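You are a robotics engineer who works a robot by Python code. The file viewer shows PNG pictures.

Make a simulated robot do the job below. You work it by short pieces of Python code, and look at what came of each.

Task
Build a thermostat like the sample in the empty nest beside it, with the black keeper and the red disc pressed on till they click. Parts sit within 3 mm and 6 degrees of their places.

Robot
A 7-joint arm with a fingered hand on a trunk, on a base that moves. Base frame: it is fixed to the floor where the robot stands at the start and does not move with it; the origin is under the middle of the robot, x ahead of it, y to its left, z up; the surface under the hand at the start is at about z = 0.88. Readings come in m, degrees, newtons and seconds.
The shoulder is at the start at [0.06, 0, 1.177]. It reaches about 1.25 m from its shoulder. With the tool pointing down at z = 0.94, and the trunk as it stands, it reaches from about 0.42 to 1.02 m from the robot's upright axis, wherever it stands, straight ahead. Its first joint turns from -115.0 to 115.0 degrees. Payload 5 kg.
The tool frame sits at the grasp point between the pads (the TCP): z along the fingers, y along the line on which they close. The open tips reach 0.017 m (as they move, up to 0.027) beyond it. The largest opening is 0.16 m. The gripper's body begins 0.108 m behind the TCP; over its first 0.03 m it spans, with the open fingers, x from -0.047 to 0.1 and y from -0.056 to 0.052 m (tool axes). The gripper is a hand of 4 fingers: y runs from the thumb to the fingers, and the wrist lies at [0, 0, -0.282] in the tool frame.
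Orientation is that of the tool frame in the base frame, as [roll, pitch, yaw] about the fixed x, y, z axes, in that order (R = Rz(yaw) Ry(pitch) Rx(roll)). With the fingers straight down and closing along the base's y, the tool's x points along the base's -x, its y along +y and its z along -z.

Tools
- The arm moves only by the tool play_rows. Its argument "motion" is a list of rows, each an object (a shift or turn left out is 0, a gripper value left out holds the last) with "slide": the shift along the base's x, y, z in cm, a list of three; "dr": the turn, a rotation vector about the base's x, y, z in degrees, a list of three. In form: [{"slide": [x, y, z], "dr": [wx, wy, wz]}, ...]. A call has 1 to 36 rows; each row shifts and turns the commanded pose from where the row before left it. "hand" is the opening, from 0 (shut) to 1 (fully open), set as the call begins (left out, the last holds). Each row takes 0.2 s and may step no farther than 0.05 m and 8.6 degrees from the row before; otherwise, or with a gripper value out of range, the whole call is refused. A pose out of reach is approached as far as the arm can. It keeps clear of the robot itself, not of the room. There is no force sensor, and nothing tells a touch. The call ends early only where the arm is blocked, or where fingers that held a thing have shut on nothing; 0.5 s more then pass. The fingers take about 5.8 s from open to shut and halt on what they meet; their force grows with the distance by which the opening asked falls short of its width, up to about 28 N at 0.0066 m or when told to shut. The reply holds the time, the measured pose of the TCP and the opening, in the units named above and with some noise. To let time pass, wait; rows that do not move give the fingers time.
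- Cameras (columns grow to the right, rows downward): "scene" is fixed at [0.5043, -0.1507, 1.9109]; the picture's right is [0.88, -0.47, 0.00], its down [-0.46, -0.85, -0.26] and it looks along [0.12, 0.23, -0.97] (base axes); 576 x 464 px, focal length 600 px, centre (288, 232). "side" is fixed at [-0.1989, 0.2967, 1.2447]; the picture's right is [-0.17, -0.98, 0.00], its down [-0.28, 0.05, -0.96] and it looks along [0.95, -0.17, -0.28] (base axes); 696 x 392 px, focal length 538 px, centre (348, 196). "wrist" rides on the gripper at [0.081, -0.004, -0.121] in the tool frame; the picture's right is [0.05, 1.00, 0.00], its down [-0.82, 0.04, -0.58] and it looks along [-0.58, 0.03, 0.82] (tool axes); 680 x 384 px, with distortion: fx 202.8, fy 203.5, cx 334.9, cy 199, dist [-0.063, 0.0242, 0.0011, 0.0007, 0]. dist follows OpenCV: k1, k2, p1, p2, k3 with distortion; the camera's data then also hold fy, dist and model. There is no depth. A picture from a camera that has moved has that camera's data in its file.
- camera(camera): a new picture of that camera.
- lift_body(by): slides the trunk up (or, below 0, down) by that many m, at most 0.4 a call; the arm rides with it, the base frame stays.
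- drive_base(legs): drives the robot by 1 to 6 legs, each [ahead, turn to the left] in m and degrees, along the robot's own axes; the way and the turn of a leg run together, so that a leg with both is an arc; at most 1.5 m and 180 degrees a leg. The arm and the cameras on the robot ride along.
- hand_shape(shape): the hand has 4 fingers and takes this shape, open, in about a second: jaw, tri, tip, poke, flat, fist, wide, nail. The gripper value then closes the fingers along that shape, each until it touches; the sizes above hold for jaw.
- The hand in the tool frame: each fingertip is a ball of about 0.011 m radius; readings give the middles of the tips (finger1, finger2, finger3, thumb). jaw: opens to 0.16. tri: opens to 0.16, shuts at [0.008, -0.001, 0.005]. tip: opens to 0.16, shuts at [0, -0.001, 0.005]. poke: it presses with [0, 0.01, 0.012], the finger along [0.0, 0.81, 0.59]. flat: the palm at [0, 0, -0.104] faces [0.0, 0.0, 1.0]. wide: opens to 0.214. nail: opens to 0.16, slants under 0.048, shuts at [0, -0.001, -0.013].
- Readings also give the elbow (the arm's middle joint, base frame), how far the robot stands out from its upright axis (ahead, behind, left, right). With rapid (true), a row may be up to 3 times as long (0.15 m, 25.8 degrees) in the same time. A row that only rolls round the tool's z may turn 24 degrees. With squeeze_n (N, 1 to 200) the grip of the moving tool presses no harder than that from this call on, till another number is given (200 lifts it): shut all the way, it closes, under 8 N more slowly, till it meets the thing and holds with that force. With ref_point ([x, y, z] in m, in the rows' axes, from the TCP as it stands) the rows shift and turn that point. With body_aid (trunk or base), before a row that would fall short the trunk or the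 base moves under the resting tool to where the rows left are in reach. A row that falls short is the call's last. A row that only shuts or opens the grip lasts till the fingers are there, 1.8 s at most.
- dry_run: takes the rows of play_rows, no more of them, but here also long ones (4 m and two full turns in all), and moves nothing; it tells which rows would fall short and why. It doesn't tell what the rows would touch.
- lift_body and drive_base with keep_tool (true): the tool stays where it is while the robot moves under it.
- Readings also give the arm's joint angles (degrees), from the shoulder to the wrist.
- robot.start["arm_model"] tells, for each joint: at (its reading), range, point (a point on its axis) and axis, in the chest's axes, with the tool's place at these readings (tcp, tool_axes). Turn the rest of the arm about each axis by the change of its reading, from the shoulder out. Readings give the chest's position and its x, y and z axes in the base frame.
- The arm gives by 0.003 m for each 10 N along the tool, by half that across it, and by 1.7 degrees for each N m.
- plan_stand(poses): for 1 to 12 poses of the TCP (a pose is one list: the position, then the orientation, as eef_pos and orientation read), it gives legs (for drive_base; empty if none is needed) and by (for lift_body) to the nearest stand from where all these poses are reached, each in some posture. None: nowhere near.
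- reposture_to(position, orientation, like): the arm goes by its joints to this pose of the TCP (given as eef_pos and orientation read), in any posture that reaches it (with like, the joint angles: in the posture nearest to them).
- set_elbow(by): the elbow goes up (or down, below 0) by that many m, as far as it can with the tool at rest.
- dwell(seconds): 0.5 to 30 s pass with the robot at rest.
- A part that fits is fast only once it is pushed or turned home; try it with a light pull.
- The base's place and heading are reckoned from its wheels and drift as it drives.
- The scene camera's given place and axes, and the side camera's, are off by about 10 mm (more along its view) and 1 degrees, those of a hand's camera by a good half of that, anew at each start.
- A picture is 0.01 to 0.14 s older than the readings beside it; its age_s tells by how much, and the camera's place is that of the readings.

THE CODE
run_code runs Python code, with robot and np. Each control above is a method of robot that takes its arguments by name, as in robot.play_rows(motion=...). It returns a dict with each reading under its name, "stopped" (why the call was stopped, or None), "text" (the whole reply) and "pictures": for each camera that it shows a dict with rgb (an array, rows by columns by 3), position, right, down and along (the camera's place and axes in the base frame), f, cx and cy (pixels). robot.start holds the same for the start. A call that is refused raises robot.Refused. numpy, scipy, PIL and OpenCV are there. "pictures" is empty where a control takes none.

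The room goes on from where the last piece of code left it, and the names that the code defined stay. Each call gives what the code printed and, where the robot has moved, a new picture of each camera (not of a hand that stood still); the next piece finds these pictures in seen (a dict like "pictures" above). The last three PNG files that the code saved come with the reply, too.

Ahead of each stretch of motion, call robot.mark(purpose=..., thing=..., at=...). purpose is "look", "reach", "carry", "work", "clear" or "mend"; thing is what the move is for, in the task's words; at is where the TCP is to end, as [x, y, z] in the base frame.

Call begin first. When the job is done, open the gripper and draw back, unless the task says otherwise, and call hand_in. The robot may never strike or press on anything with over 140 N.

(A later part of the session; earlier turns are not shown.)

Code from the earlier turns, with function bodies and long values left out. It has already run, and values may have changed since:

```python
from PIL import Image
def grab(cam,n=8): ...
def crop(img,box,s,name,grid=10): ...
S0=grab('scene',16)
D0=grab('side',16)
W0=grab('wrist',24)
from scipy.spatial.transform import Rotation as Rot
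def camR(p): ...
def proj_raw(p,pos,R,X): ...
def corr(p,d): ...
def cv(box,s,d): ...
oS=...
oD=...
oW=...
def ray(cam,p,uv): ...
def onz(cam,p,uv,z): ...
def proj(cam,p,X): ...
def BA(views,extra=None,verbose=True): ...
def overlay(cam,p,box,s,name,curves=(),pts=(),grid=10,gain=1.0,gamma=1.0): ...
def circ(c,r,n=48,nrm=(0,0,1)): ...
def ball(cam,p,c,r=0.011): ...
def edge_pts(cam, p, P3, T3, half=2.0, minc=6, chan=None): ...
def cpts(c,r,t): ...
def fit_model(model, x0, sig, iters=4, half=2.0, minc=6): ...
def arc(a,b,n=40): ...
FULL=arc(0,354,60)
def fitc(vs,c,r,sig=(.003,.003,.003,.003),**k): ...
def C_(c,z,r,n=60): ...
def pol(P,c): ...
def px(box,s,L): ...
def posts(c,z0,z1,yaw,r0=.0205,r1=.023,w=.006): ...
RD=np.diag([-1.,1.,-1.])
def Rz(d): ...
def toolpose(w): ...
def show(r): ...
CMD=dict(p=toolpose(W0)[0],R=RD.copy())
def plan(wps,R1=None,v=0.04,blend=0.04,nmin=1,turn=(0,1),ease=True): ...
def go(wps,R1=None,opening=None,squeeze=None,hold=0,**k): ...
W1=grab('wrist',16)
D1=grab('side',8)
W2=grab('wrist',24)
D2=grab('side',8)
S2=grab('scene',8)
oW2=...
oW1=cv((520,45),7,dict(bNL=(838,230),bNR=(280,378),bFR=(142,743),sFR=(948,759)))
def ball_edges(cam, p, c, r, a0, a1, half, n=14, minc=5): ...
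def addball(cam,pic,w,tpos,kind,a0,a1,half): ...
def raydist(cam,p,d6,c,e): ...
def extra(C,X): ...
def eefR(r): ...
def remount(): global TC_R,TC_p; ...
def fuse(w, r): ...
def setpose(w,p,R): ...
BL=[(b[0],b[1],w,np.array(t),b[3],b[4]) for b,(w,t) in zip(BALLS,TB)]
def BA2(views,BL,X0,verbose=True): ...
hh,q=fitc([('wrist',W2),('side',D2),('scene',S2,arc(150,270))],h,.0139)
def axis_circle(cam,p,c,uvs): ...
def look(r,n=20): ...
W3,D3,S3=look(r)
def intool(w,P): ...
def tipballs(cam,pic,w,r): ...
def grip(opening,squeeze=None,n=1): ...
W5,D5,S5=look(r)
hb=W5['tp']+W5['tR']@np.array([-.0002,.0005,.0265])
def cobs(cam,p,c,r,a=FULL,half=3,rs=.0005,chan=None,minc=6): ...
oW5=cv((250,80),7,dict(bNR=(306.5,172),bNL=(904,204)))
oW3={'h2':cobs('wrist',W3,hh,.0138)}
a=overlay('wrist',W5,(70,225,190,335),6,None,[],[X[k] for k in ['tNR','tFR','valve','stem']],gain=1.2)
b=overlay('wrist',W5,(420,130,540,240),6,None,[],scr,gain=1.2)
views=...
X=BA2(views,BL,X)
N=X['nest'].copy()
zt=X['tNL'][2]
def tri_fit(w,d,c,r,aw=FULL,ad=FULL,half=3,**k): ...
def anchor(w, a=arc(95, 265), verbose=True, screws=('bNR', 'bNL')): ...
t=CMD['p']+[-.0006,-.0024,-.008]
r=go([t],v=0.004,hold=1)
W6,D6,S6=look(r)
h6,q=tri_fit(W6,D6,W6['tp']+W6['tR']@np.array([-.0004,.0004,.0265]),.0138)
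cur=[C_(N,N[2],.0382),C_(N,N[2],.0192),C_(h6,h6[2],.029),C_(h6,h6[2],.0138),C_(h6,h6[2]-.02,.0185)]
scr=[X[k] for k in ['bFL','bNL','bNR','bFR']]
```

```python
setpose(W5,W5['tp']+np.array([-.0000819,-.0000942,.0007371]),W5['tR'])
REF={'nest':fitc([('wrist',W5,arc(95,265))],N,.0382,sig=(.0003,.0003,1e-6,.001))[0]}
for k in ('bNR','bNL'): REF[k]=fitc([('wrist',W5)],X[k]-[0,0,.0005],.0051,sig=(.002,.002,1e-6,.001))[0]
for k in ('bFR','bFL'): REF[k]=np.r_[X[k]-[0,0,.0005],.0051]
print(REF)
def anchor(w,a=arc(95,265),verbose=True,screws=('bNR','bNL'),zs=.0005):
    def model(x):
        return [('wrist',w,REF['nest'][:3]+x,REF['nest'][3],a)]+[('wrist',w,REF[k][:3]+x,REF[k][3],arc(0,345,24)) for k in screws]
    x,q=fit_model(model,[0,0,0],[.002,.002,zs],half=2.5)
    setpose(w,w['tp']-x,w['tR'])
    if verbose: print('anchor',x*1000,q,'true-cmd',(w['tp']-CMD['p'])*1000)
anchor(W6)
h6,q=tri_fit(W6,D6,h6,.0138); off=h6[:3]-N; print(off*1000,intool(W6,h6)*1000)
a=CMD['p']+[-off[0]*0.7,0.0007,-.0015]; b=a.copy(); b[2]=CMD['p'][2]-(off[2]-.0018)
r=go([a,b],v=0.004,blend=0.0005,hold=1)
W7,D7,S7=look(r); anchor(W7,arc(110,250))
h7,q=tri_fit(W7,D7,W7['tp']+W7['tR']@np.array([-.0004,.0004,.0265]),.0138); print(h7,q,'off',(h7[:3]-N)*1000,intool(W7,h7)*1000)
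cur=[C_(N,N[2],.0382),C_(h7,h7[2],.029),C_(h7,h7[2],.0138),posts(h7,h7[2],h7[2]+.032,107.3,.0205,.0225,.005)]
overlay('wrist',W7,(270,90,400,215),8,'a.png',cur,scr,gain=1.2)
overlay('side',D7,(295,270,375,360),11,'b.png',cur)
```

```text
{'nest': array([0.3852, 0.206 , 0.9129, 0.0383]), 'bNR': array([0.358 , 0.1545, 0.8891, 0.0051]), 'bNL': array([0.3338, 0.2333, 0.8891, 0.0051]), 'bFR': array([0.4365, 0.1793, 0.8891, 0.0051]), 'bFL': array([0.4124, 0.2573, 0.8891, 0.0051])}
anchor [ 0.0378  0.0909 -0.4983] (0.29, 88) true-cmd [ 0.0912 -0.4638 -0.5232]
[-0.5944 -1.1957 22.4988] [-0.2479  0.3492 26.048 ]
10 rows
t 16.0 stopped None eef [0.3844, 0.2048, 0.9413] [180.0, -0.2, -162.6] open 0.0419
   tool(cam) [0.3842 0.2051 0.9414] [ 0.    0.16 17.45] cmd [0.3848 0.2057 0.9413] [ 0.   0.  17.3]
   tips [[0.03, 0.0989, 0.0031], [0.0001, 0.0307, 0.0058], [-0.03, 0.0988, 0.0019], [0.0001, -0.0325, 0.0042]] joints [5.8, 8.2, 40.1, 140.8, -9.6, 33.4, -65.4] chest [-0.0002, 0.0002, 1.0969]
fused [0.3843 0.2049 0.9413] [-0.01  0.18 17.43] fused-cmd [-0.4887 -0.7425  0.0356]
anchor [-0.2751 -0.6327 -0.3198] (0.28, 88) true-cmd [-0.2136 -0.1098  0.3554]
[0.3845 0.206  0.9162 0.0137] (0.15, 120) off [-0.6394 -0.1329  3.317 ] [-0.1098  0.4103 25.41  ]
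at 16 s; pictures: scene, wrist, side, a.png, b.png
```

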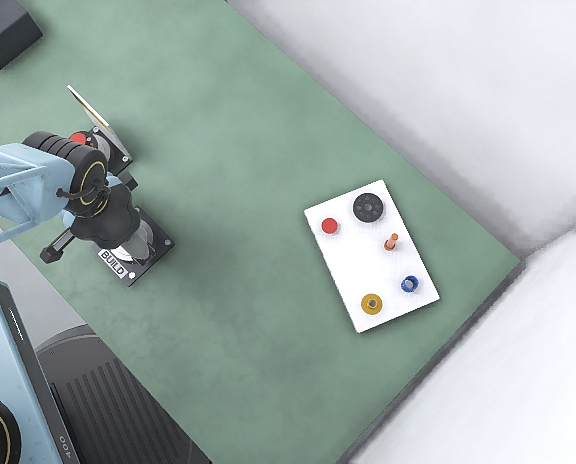

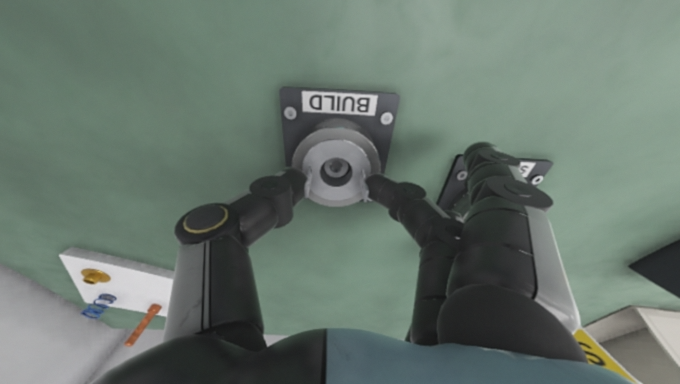

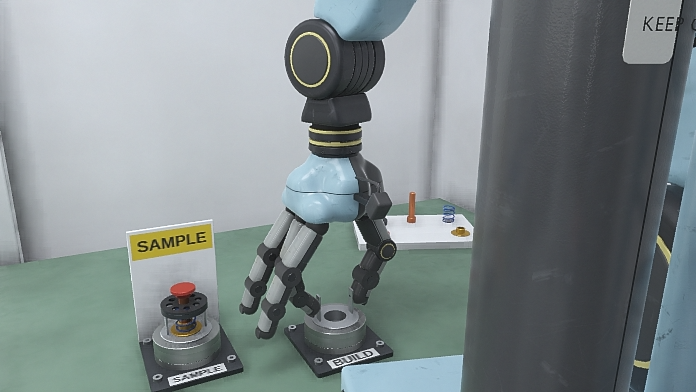

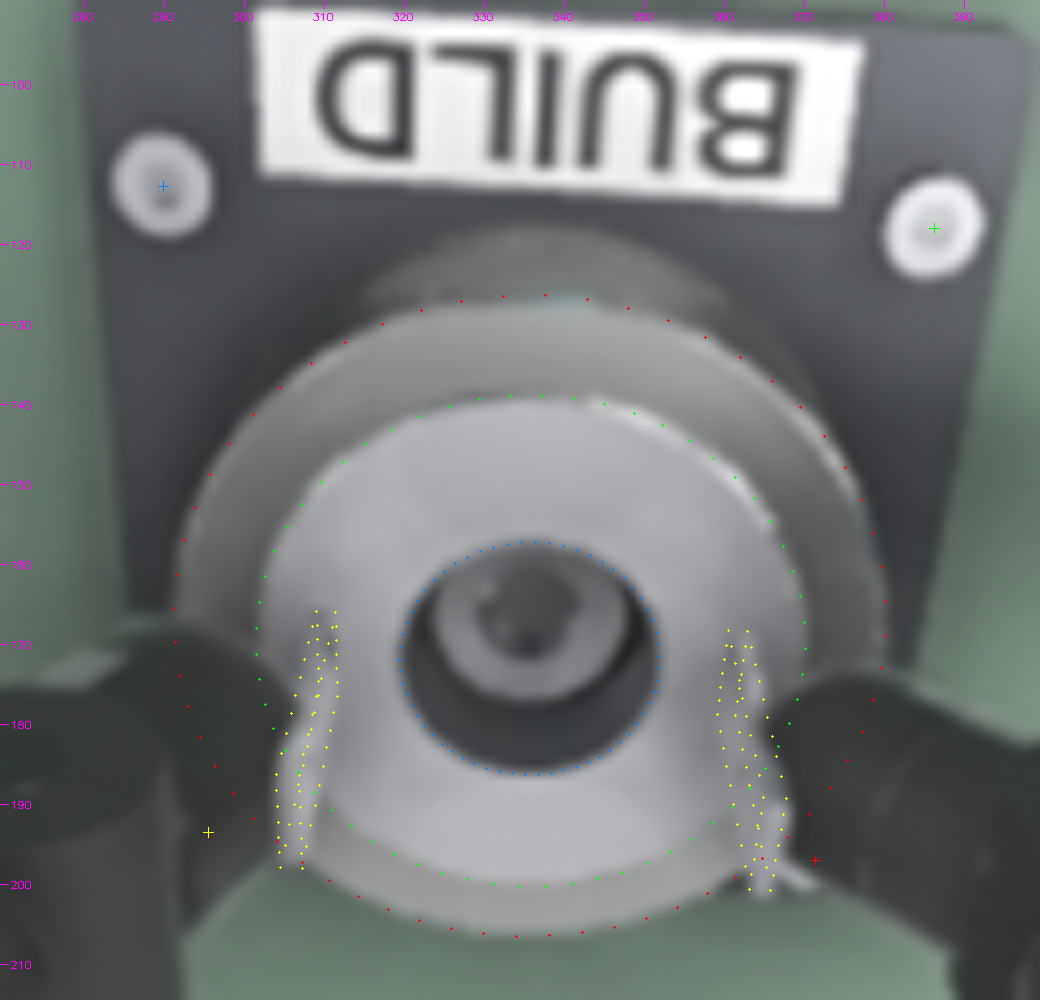

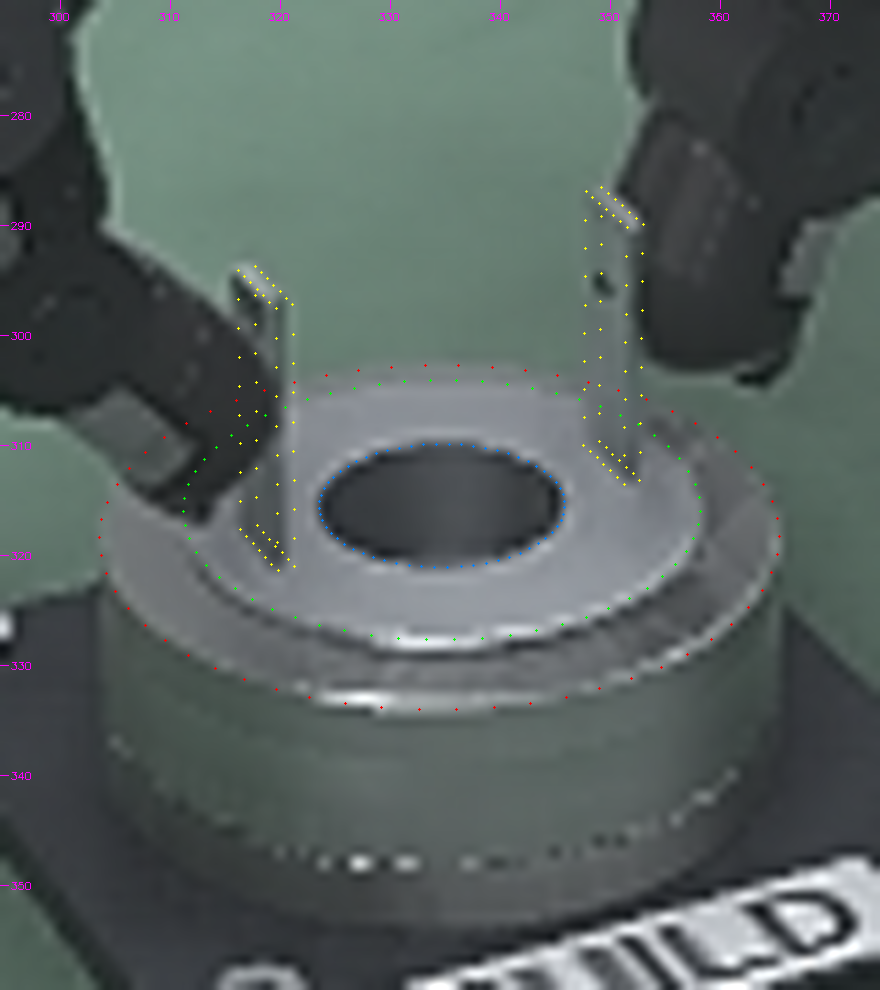

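```python
print('table far edge',onz('scene',S0,[(228,2),(380,133),(520,258),(345,462)],0.881))
try: print(robot.dry_run(motion=[dict(slide=[0,0,1]),dict(slide=[0,0,1],hand=0.3)])['text'])
except Exception as e: print('ERR',e)
r=go([CMD['p']+[0.0002,0,-.0014]],v=0.002)
robot.mark(purpose='clear',thing='grey housing of the thermostat',at=[float(CMD['p'][0]),float(CMD['p'][1]),0.985])
r=grip(0.056)
W8,D8,S8=look(r); anchor(W8,arc(110,250))
h8,q=tri_fit(W8,D8,N+[0,0,.002],.0138); print(h8,q,'off',(h8[:3]-N)*1000)
cur=[C_(N,N[2],.0382),C_(h8,h8[2],.029),C_(h8,h8[2],.0138),posts(h8,h8[2],h8[2]+.032,107.3,.0205,.0225,.005)]
overlay('wrist',W8,(270,90,400,215),8,'a.png',cur,scr,gain=1.2)
overlay('side',D8,(295,270,375,360),11,'b.png',cur)
```

```text
table far edge [[ 0.745   0.5679  0.881 ]
 [ 0.8673  0.1862  0.881 ]
 [ 0.9621 -0.1298  0.881 ]
 [ 0.5342 -0.2772  0.881 ]]
ERR a row must be an object with the names that the interface gives
1 rows
t 16.5 stopped None eef [0.3844, 0.2049, 0.9409] [-180.0, -0.2, -162.5] open 0.0421
   tool(cam) [0.3841 0.2051 0.9409] [ 0.04  0.15 17.46] cmd [0.385  0.2057 0.9399] [ 0.   0.  17.3]
   tips [[0.03, 0.0989, 0.0031], [0.0001, 0.0307, 0.0058], [-0.03, 0.0988, 0.0019], [0.0001, -0.0325, 0.0042]] joints [5.8, 8.3, 40.1, 140.8, -9.7, 33.3, -65.3] chest [-0.0004, 0.0001, 1.0969]
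t 18.0 stopped None eef [0.3839, 0.206, 0.9416] [-180.0, -0.1, -162.7] open 0.0567
   tool(cam) [0.3839 0.2065 0.9396] [ 0.01  0.12 17.49] cmd [0.385  0.2057 0.9399] [ 0.   0.  17.3]
   tips [[0.03, 0.1211, -0.0109], [-0.0005, 0.0384, 0.006], [-0.0298, 0.1204, -0.0104], [-0.0006, -0.0403, 0.0036]] joints [5.6, 8.5, 40.0, 140.8, -10.0, 33.1, -65.0] chest [-0.0004, 0.0002, 1.0969]
fused [0.3839 0.2063 0.9406] [-0.    0.11 17.4 ] fused-cmd [-1.1042  0.5943  0.7157]
anchor [-0.6822  0.6     0.0941] (0.26, 88) true-cmd [-0.4221 -0.0057  0.6216]
[0.3848 0.206  0.9159 0.0138] (0.13, 120) off [-0.3477 -0.0807  3.0091]
at 18 s; pictures: scene, wrist, side, a.png, b.png
```

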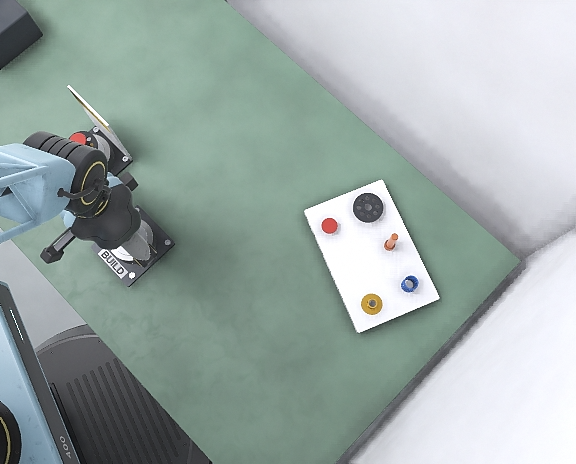

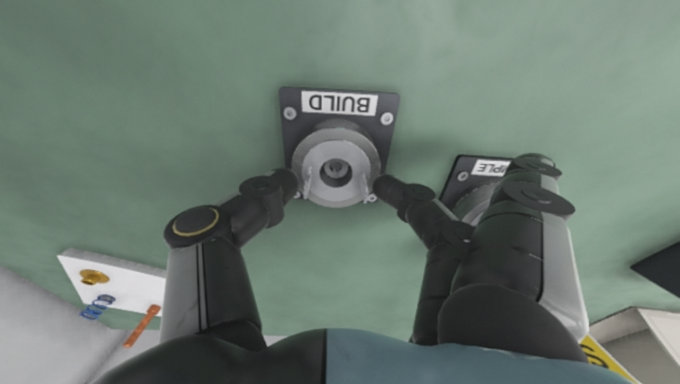

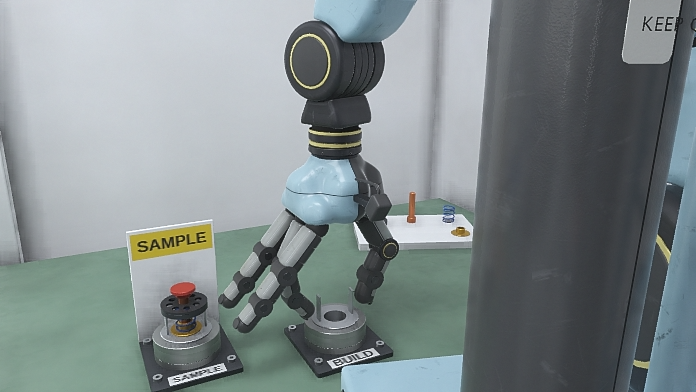

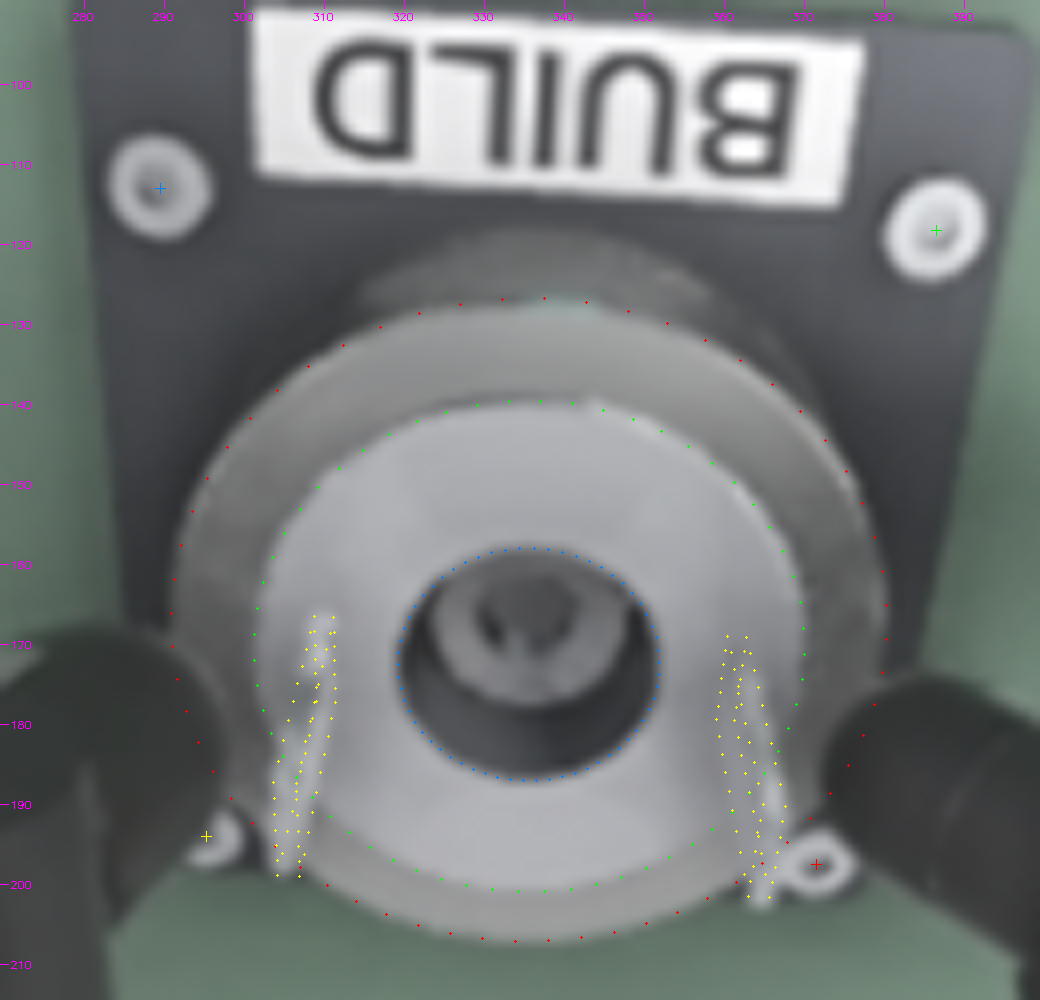

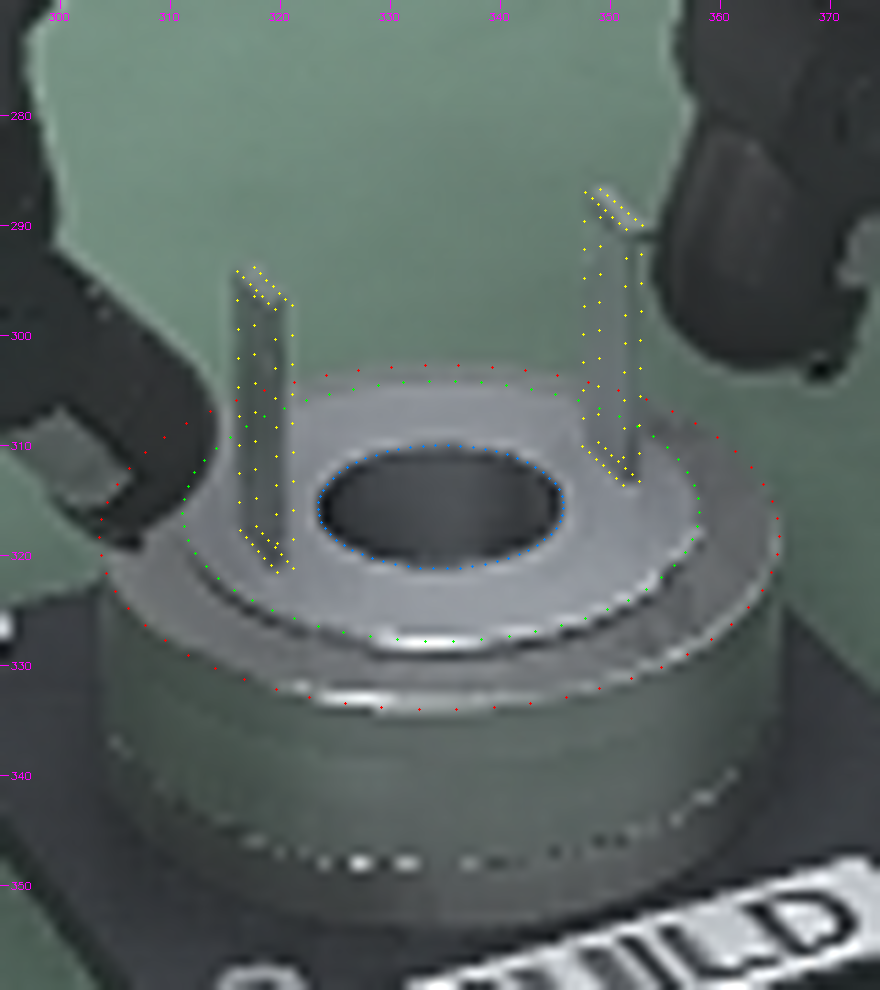

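```python
H=h8[:3].copy()
s_=X['stem'].copy()
robot.mark(purpose='reach',thing='copper stem of the thermostat',at=[s_[0],s_[1],0.947])
c=CMD['p']
r=go([[c[0],c[1],1.01],[s_[0],s_[1],1.01],[s_[0],s_[1],0.980]],Rz(-15)@RD,blend=[0.035,0.03],v=0.04,hold=1,turn=(0.1,0.9))
W9,D9,S9=look(r)
def stemc(s,L=.0595): return [C_(s,s[2],.0055,30),C_(s,s[2]-L,.0088,30),C_(s,s[2]-L+.0095,.0088,30)]
tpn=['tNL','tNR','tFL','tFR','red','keep','valve']
overlay('wrist',W9,(230,60,450,230),6,'a.png',stemc(s_),[X[k] for k in tpn],gain=1.2)
overlay('side',D9,(350,160,475,250),9,'b.png',stemc(s_)+tipballs('side',D9,W9,r))
```

```text
18 rows
t 22.1 stopped None eef [0.7705, -0.004, 0.9805] [-180.0, 0.0, 165.1] open 0.0571
   tool(cam) [ 0.7696 -0.0055  0.981 ] [ -0.17  -0.05 -14.79] cmd [ 0.7711 -0.0061  0.98  ] [  0.   0. -15.]
   tips [[0.0302, 0.1233, -0.0126], [-0.0005, 0.0384, 0.006], [-0.0303, 0.1254, -0.0149], [-0.0006, -0.0403, 0.0036]] joints [16.3, 34.8, 22.8, 92.0, -15.6, 56.2, -63.7] chest [-0.0004, 0.0001, 1.0972]
fused [ 0.77   -0.0047  0.9807] [ -0.09  -0.02 -14.84] fused-cmd [-1.0382  1.313   0.7427]
at 22 s; pictures: scene, wrist, side, a.png, b.png
```

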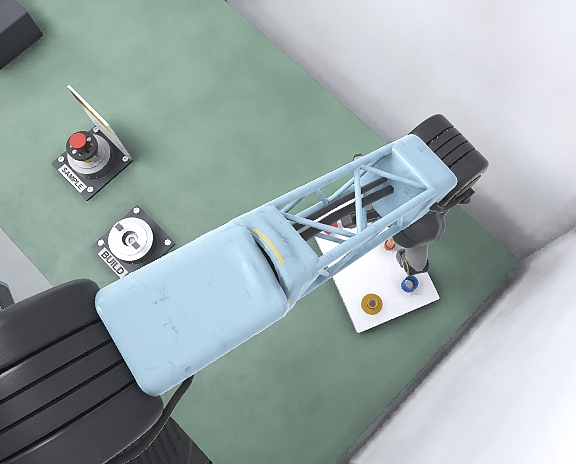

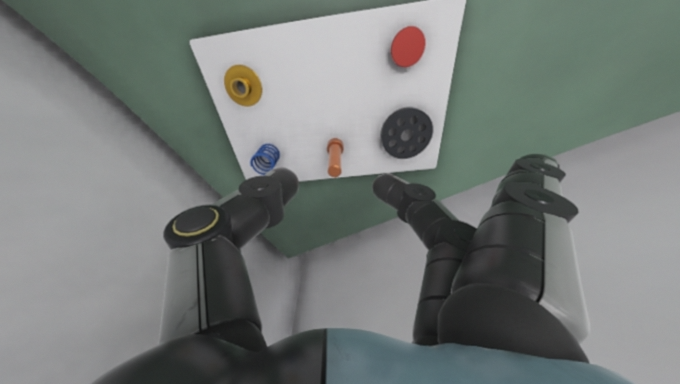

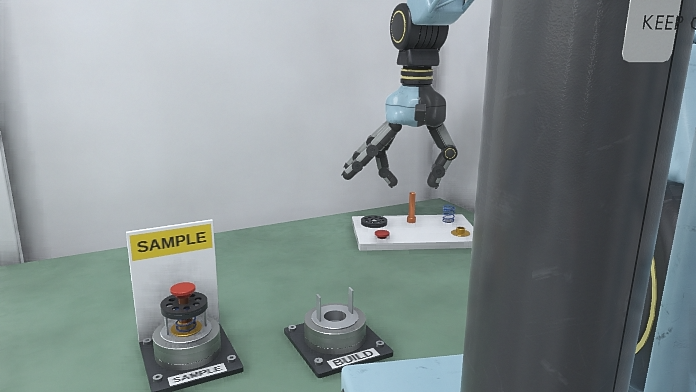

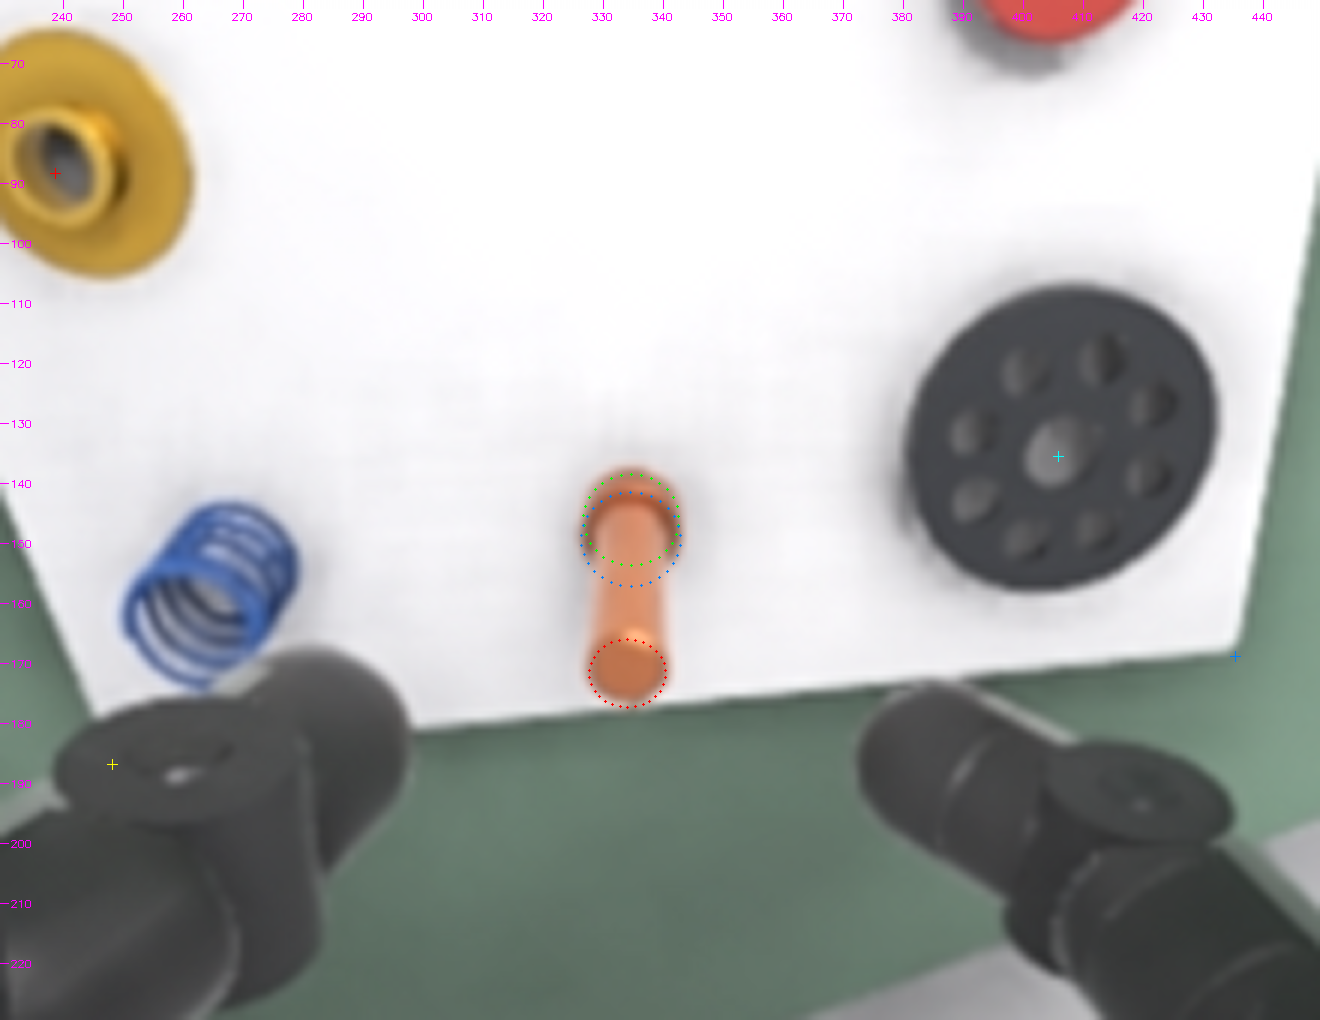

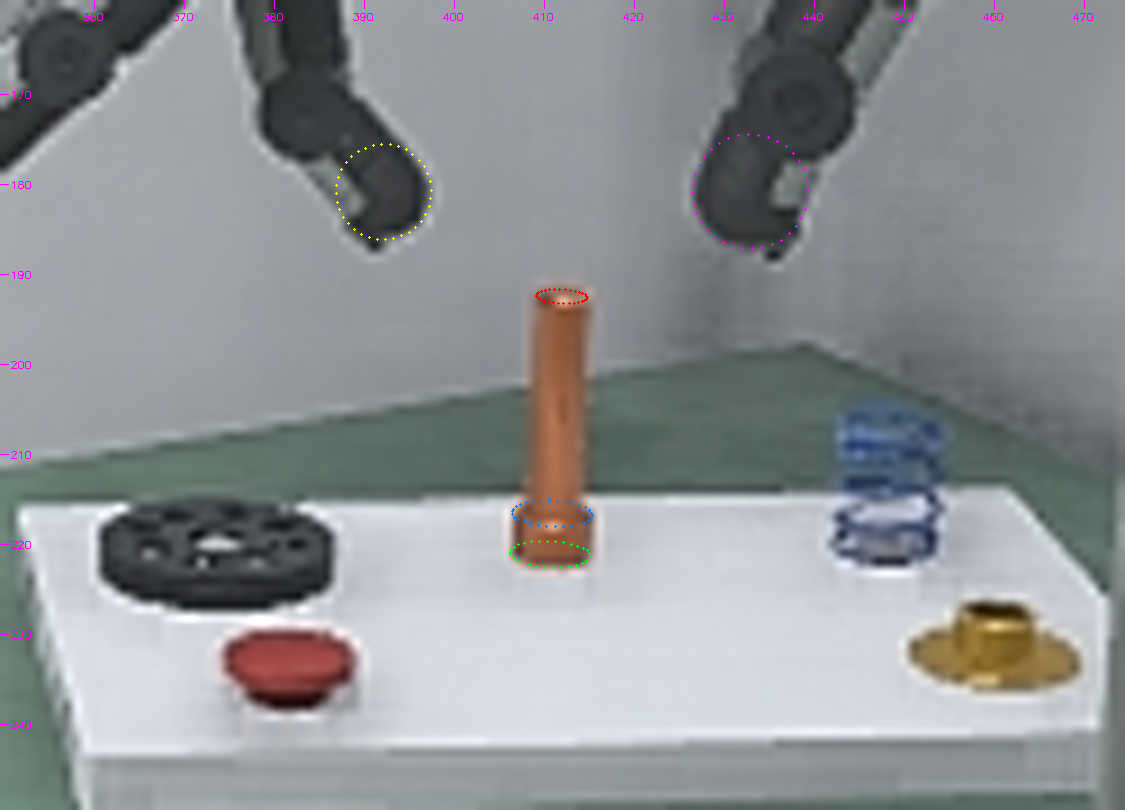

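```python
def fit_stem(w,s,L=.0595,yaw=-15,top=True,sig=.003):
    def model(x):
        m=[('wrist',w,np.r_[x[:2],s[2]-L+.0005],x[3],arc(yaw+100,yaw+260))]
        if top: m.append(('wrist',w,np.r_[x[:2],s[2]-.0007],x[2],arc(yaw-90,yaw+90)))
        return m
    return fit_model(model,[s[0],s[1],.0058,.009],[sig,sig,.0005,.0005],half=2.5)
x,q=fit_stem(W9,s_); print(x,q,intool(W9,[x[0],x[1],s_[2]])*1000)
print('valve',fitc([('wrist',W9)],X['vd'],.0179,sig=(.003,.003,1e-6,.001)),X['vd'])
print('red',fitc([('wrist',W9)],X['red']-[0,0,.001],.0142,sig=(.003,.003,1e-6,.001),half=3),X['red'])
d=x[:2]-W9['tp'][:2]
t=np.r_[CMD['p'][:2]+0.5*d,0.947]; print(t)
r=go([t],opening=0.022,v=0.008,hold=1)
W10,D10,S10=look(r)
x,q=fit_stem(W10,s_); print(x,q,intool(W10,[x[0],x[1],s_[2]-.01])*1000)
overlay('wrist',W10,(280,125,390,220),10,'a.png',stemc([x[0],x[1],s_[2]])+tipballs('wrist',W10,W10,r),gain=1.2)
overlay('side',D10,(375,165,450,230),14,'b.png',stemc(s_)+tipballs('side',D10,W10,r))
a=overlay('wrist',W8,(315,152,357,192),18,None,[],gain=2.0)
b=overlay('scene',S9,(116,224,146,254),24,None,[],gain=1.0)
Image.fromarray(np.hstack([a,b])).save('c.png')
```

```text
[ 0.7699 -0.0058  0.0061  0.0088] (0.21, 74) [-0.1266 -1.0194 28.6401]
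valve (array([ 0.6932, -0.0792,  0.8934,  0.0179]), (0.17, 60)) [ 0.6941 -0.0796  0.8934]
red (array([0.6954, 0.0725, 0.9001, 0.0141]), (0.24, 60)) [0.6955 0.0713 0.9011]
[ 0.771  -0.0066  0.947 ]
8 rows
t 24.1 stopped None eef [0.771, -0.0082, 0.9489] [-180.0, 0.0, 165.1] open 0.0218
   tool(cam) [ 0.7701 -0.0072  0.9476] [ -0.12   0.01 -14.95] cmd [ 0.771  -0.0066  0.947 ] [  0.   0. -15.]
   tips [[0.03, 0.1232, -0.0143], [0.0, 0.0214, 0.0052], [-0.0297, 0.1234, -0.0135], [-0.0004, -0.0236, 0.0044]] joints [16.0, 36.8, 22.0, 93.2, -16.4, 53.2, -63.2] chest [-0.0004, 0.0002, 1.0972]
fused [ 0.7706 -0.0077  0.9482] [ -0.06   0.01 -14.93] fused-cmd [-0.45   -1.1022  1.248 ]
[ 0.7706 -0.0064  0.0061  0.0092] (0.23, 71) [0.2877 1.2545 6.1425]
at 24 s; pictures: scene, wrist, side, a.png, b.png, c.png
```

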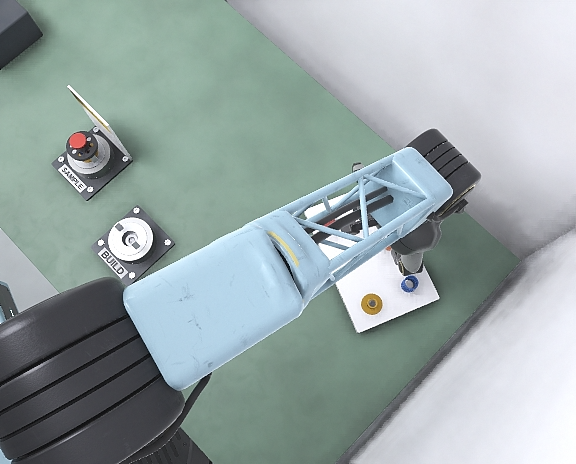

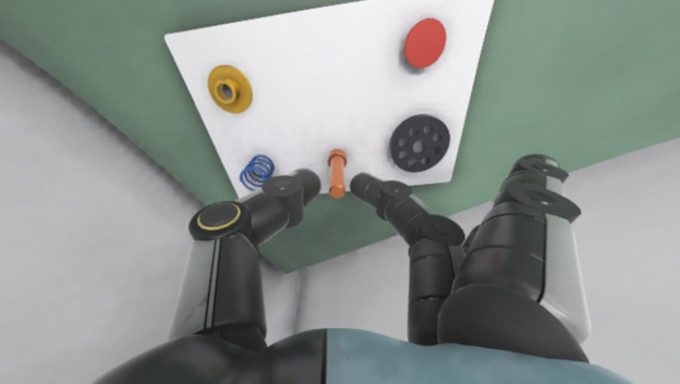

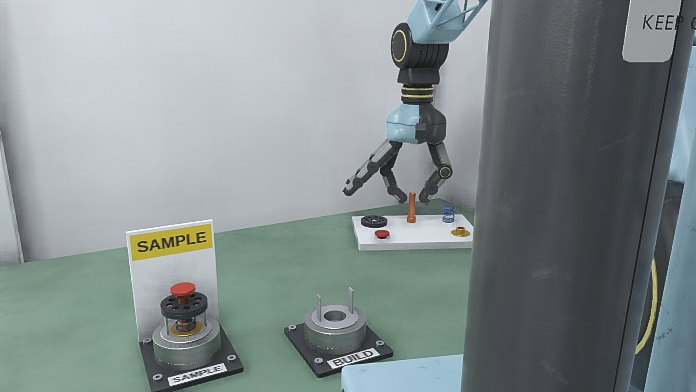

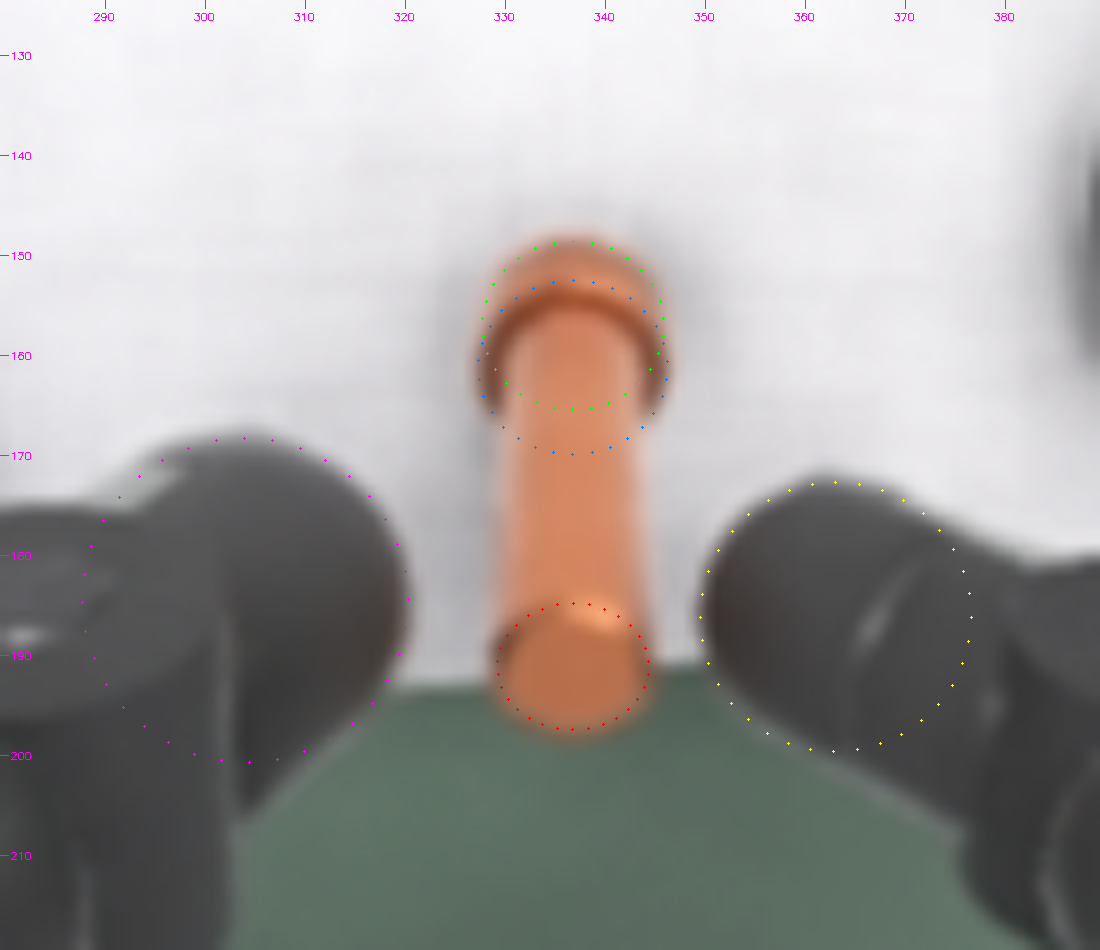

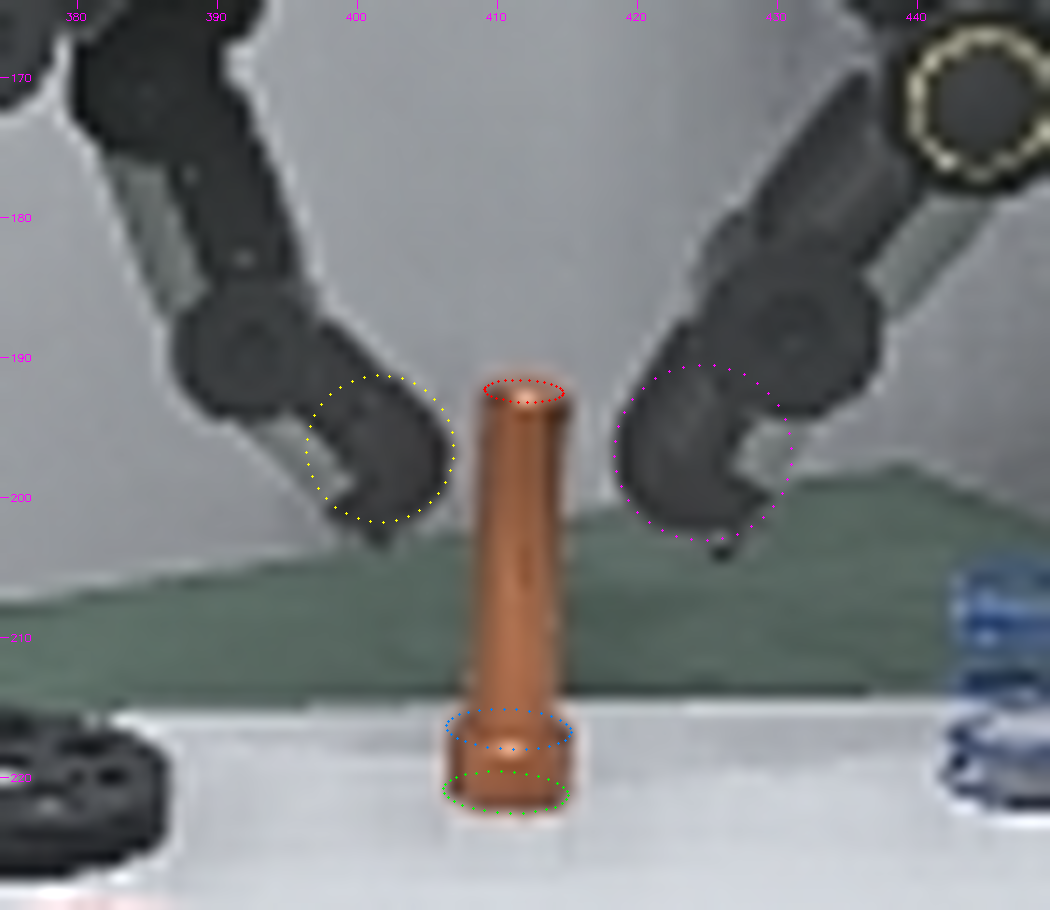

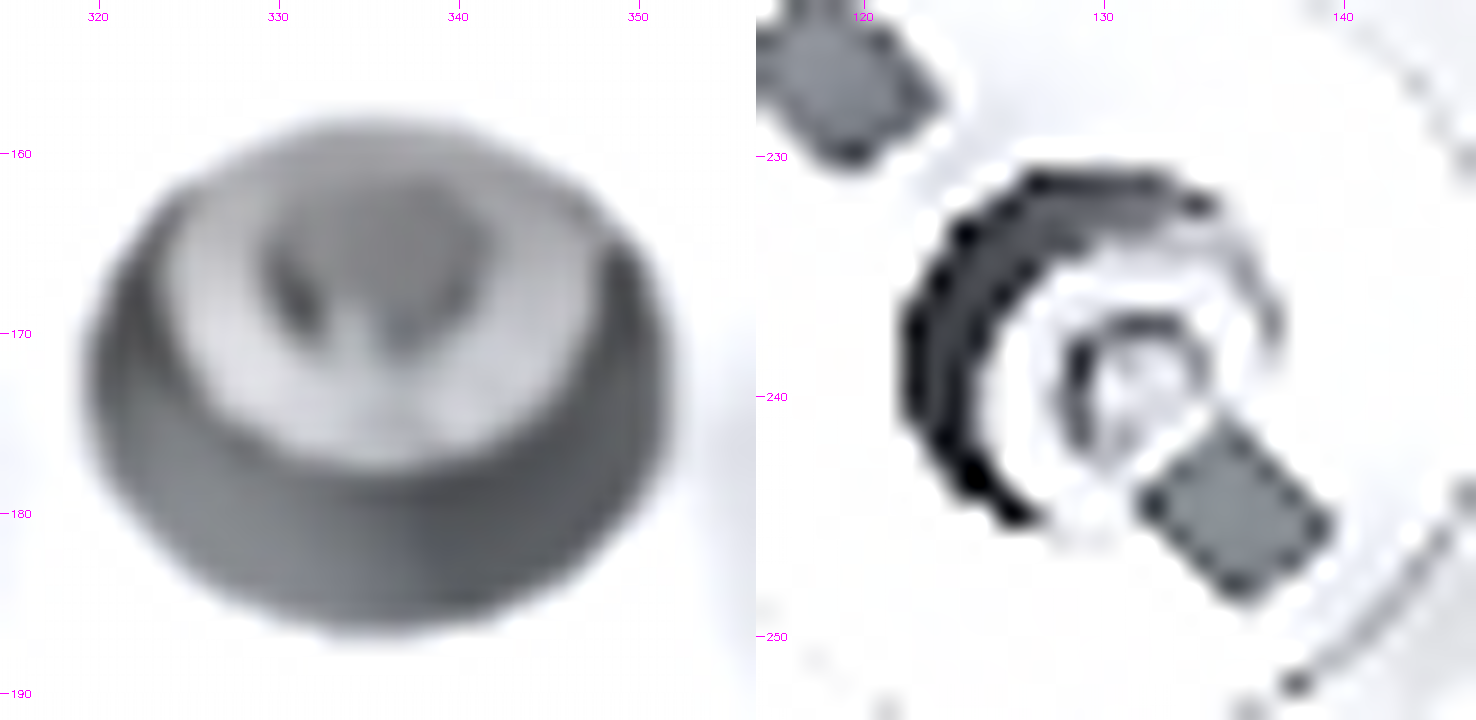

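```python
def closeon(d,squeeze,n=1):
    d=np.array(d,float)
    r=robot.play_rows(motion=[dict(slide=[float(a) for a in d*100])]+[dict(slide=[0,0,0])]*n,hand=0.0,squeeze_n=squeeze)
    CMD['p']=CMD['p']+d; show(r); return r
r=closeon([0,.0006,-.001],10,4)
W11,D11,S11=look(r)
x,q=fit_stem(W11,s_); print(x,q,intool(W11,[x[0],x[1],s_[2]-.01])*1000)
overlay('wrist',W11,(280,125,390,220),10,'a.png',stemc([x[0],x[1],s_[2]])+tipballs('wrist',W11,W11,r),gain=1.2)
overlay('side',D11,(375,165,450,230),14,'b.png',stemc(s_)+tipballs('side',D11,W11,r))
```

```text
t 25.6 stopped None eef [0.7696, -0.0069, 0.9476] [-180.0, 0.0, 165.1] open 0.0083
   tool(cam) [ 0.769  -0.006   0.9468] [ -0.15   0.02 -14.85] cmd [ 0.771 -0.006  0.946] [  0.   0. -15.]
   tips [[0.0295, 0.1117, -0.0047], [0.0005, 0.0124, 0.007], [-0.03, 0.1097, -0.0027], [-0.0007, -0.0165, 0.0038]] joints [16.0, 36.8, 22.0, 93.4, -16.4, 53.0, -63.2] chest [-0.0002, 0.0002, 1.0972]
fused [ 0.7693 -0.0065  0.9472] [ -0.08   0.01 -14.88] fused-cmd [-1.6931 -0.4684  1.1977]
[ 0.7719 -0.0071  0.0053  0.0106] (0.3, 67) [-2.6841  0.0517  5.0935]
at 26 s; pictures: scene, wrist, side, a.png, b.png
```

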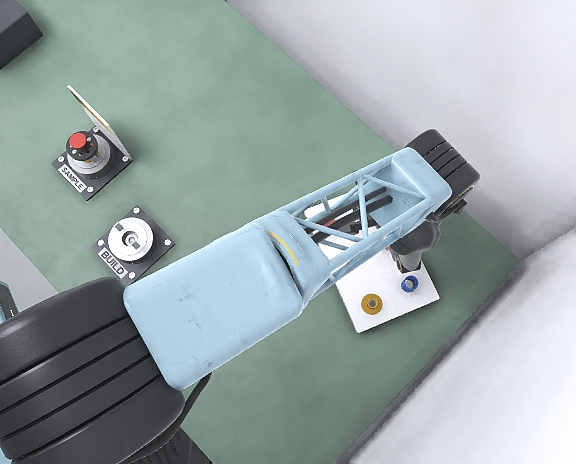

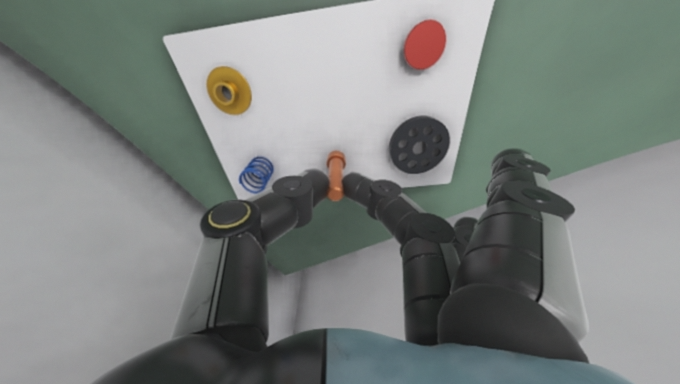

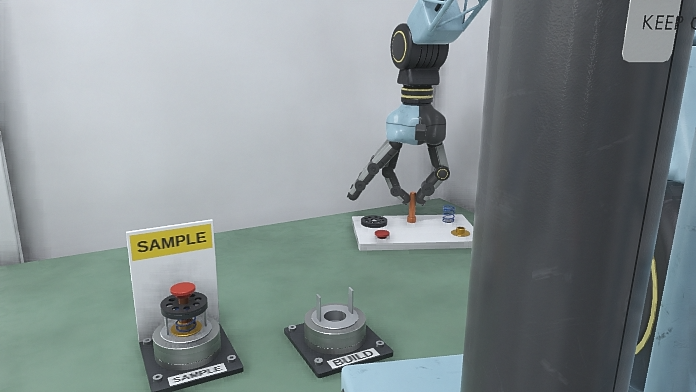

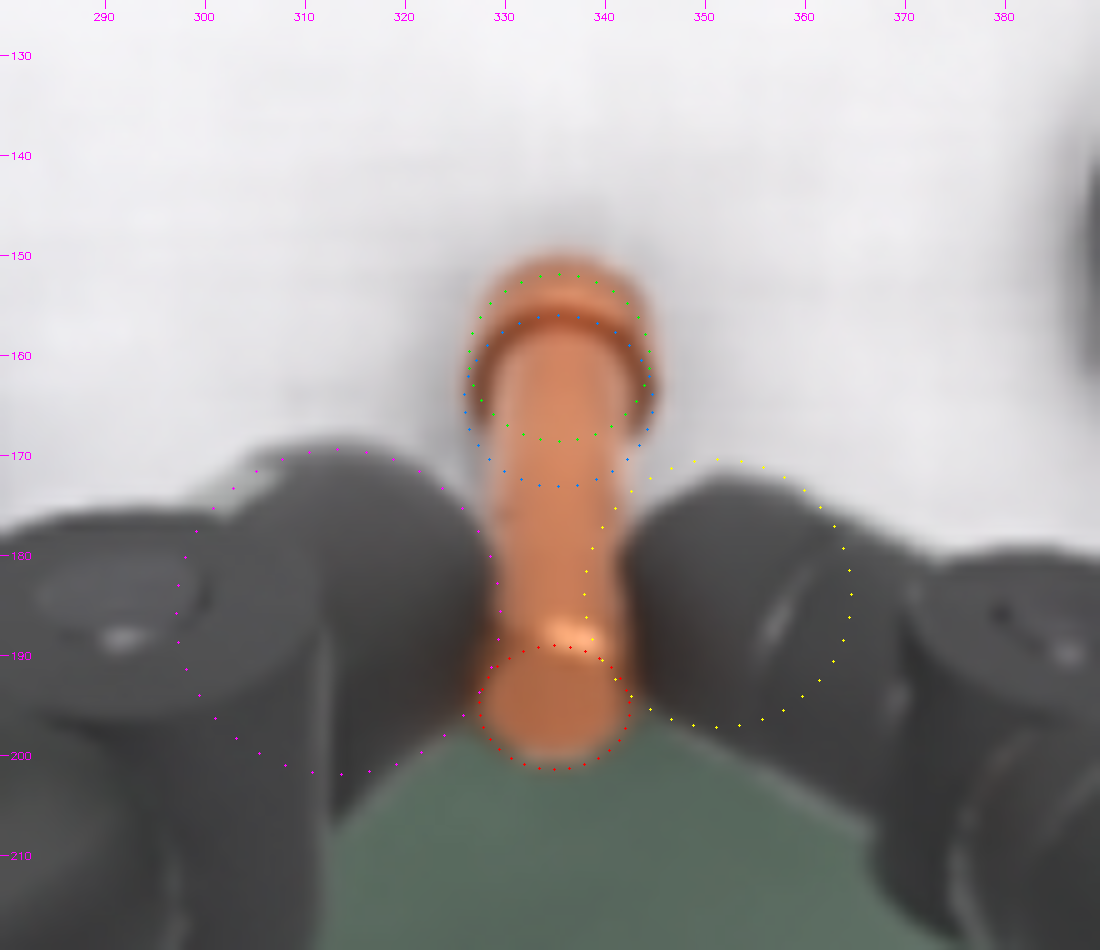

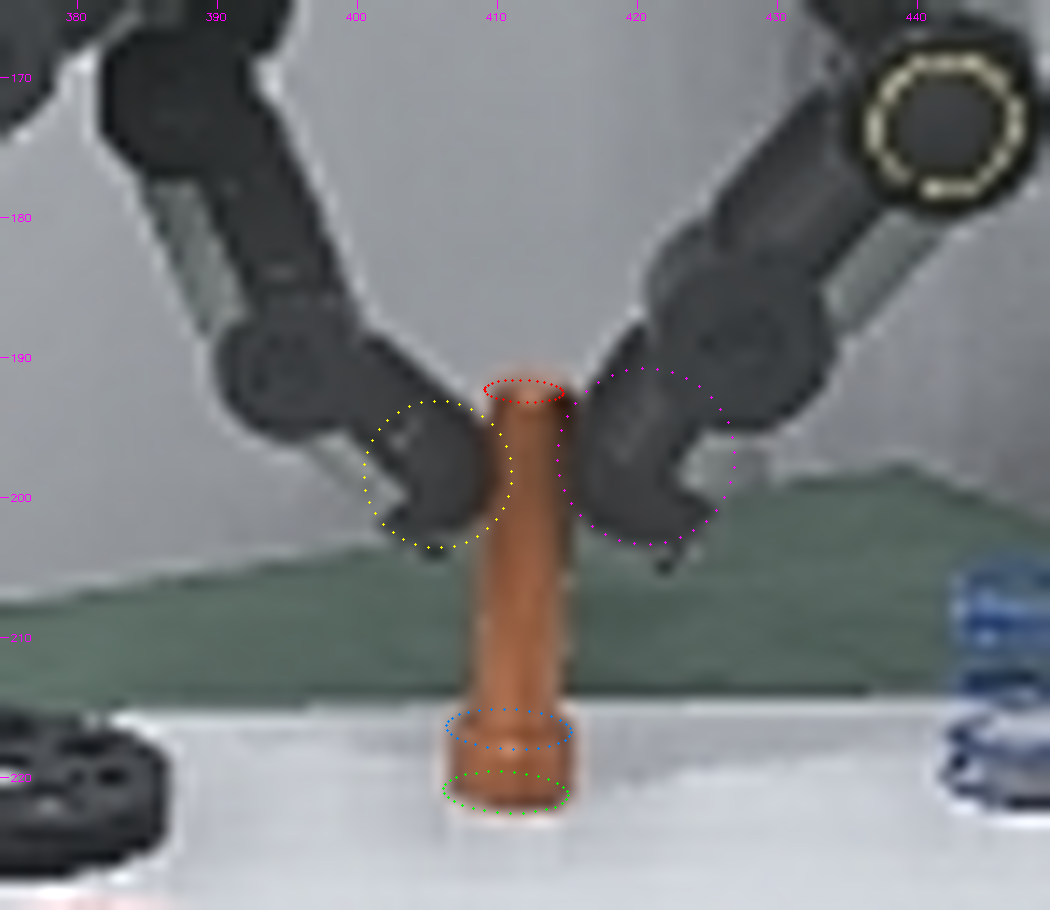

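```python
robot.mark(purpose='carry',thing='copper stem of the thermostat',at=[H[0],H[1],0.960])
c=CMD['p']
r=go([[c[0],c[1],1.04],[H[0],H[1],1.04],[H[0],H[1],0.986]],Rz(-50)@RD,blend=[0.045,0.027],v=0.038,hold=1,turn=(0.12,0.88))
W12,D12,S12=look(r)
sb=W12['tp']+W12['tR']@np.array([-.001,.0003,.0546])
scr=[X[k] for k in ['bFL','bNL','bNR','bFR']]
cur=[C_(N,N[2],.0382),C_(H,H[2],.029),C_(H,H[2],.0138)]+stemc(sb+[0,0,.0595])
overlay('wrist',W12,(270,80,400,215),8,'a.png',cur,scr,gain=1.2)
overlay('side',D12,(295,235,385,345),9,'b.png',cur)
```

```text
19 rows
t 29.7 stopped None eef [0.3851, 0.2058, 0.9879] [-180.0, 0.0, 130.3] open 0.0085
   tool(cam) [0.3852 0.207  0.9855] [  0.03  -0.06 -49.74] cmd [0.3848 0.206  0.986 ] [  0.   0. -50.]
   tips [[0.03, 0.0945, 0.0057], [0.0005, 0.0124, 0.007], [-0.0298, 0.0951, 0.0039], [0.0, -0.016, 0.0043]] joints [-1.0, 1.8, 31.8, 138.7, -1.5, 39.7, -6.2] chest [-0.0002, 0.0003, 1.0972]
fused [0.3852 0.2064 0.9867] [  0.02  -0.03 -49.72] fused-cmd [0.3882 0.3668 0.6807]
at 30 s; pictures: scene, wrist, side, a.png, b.png
```

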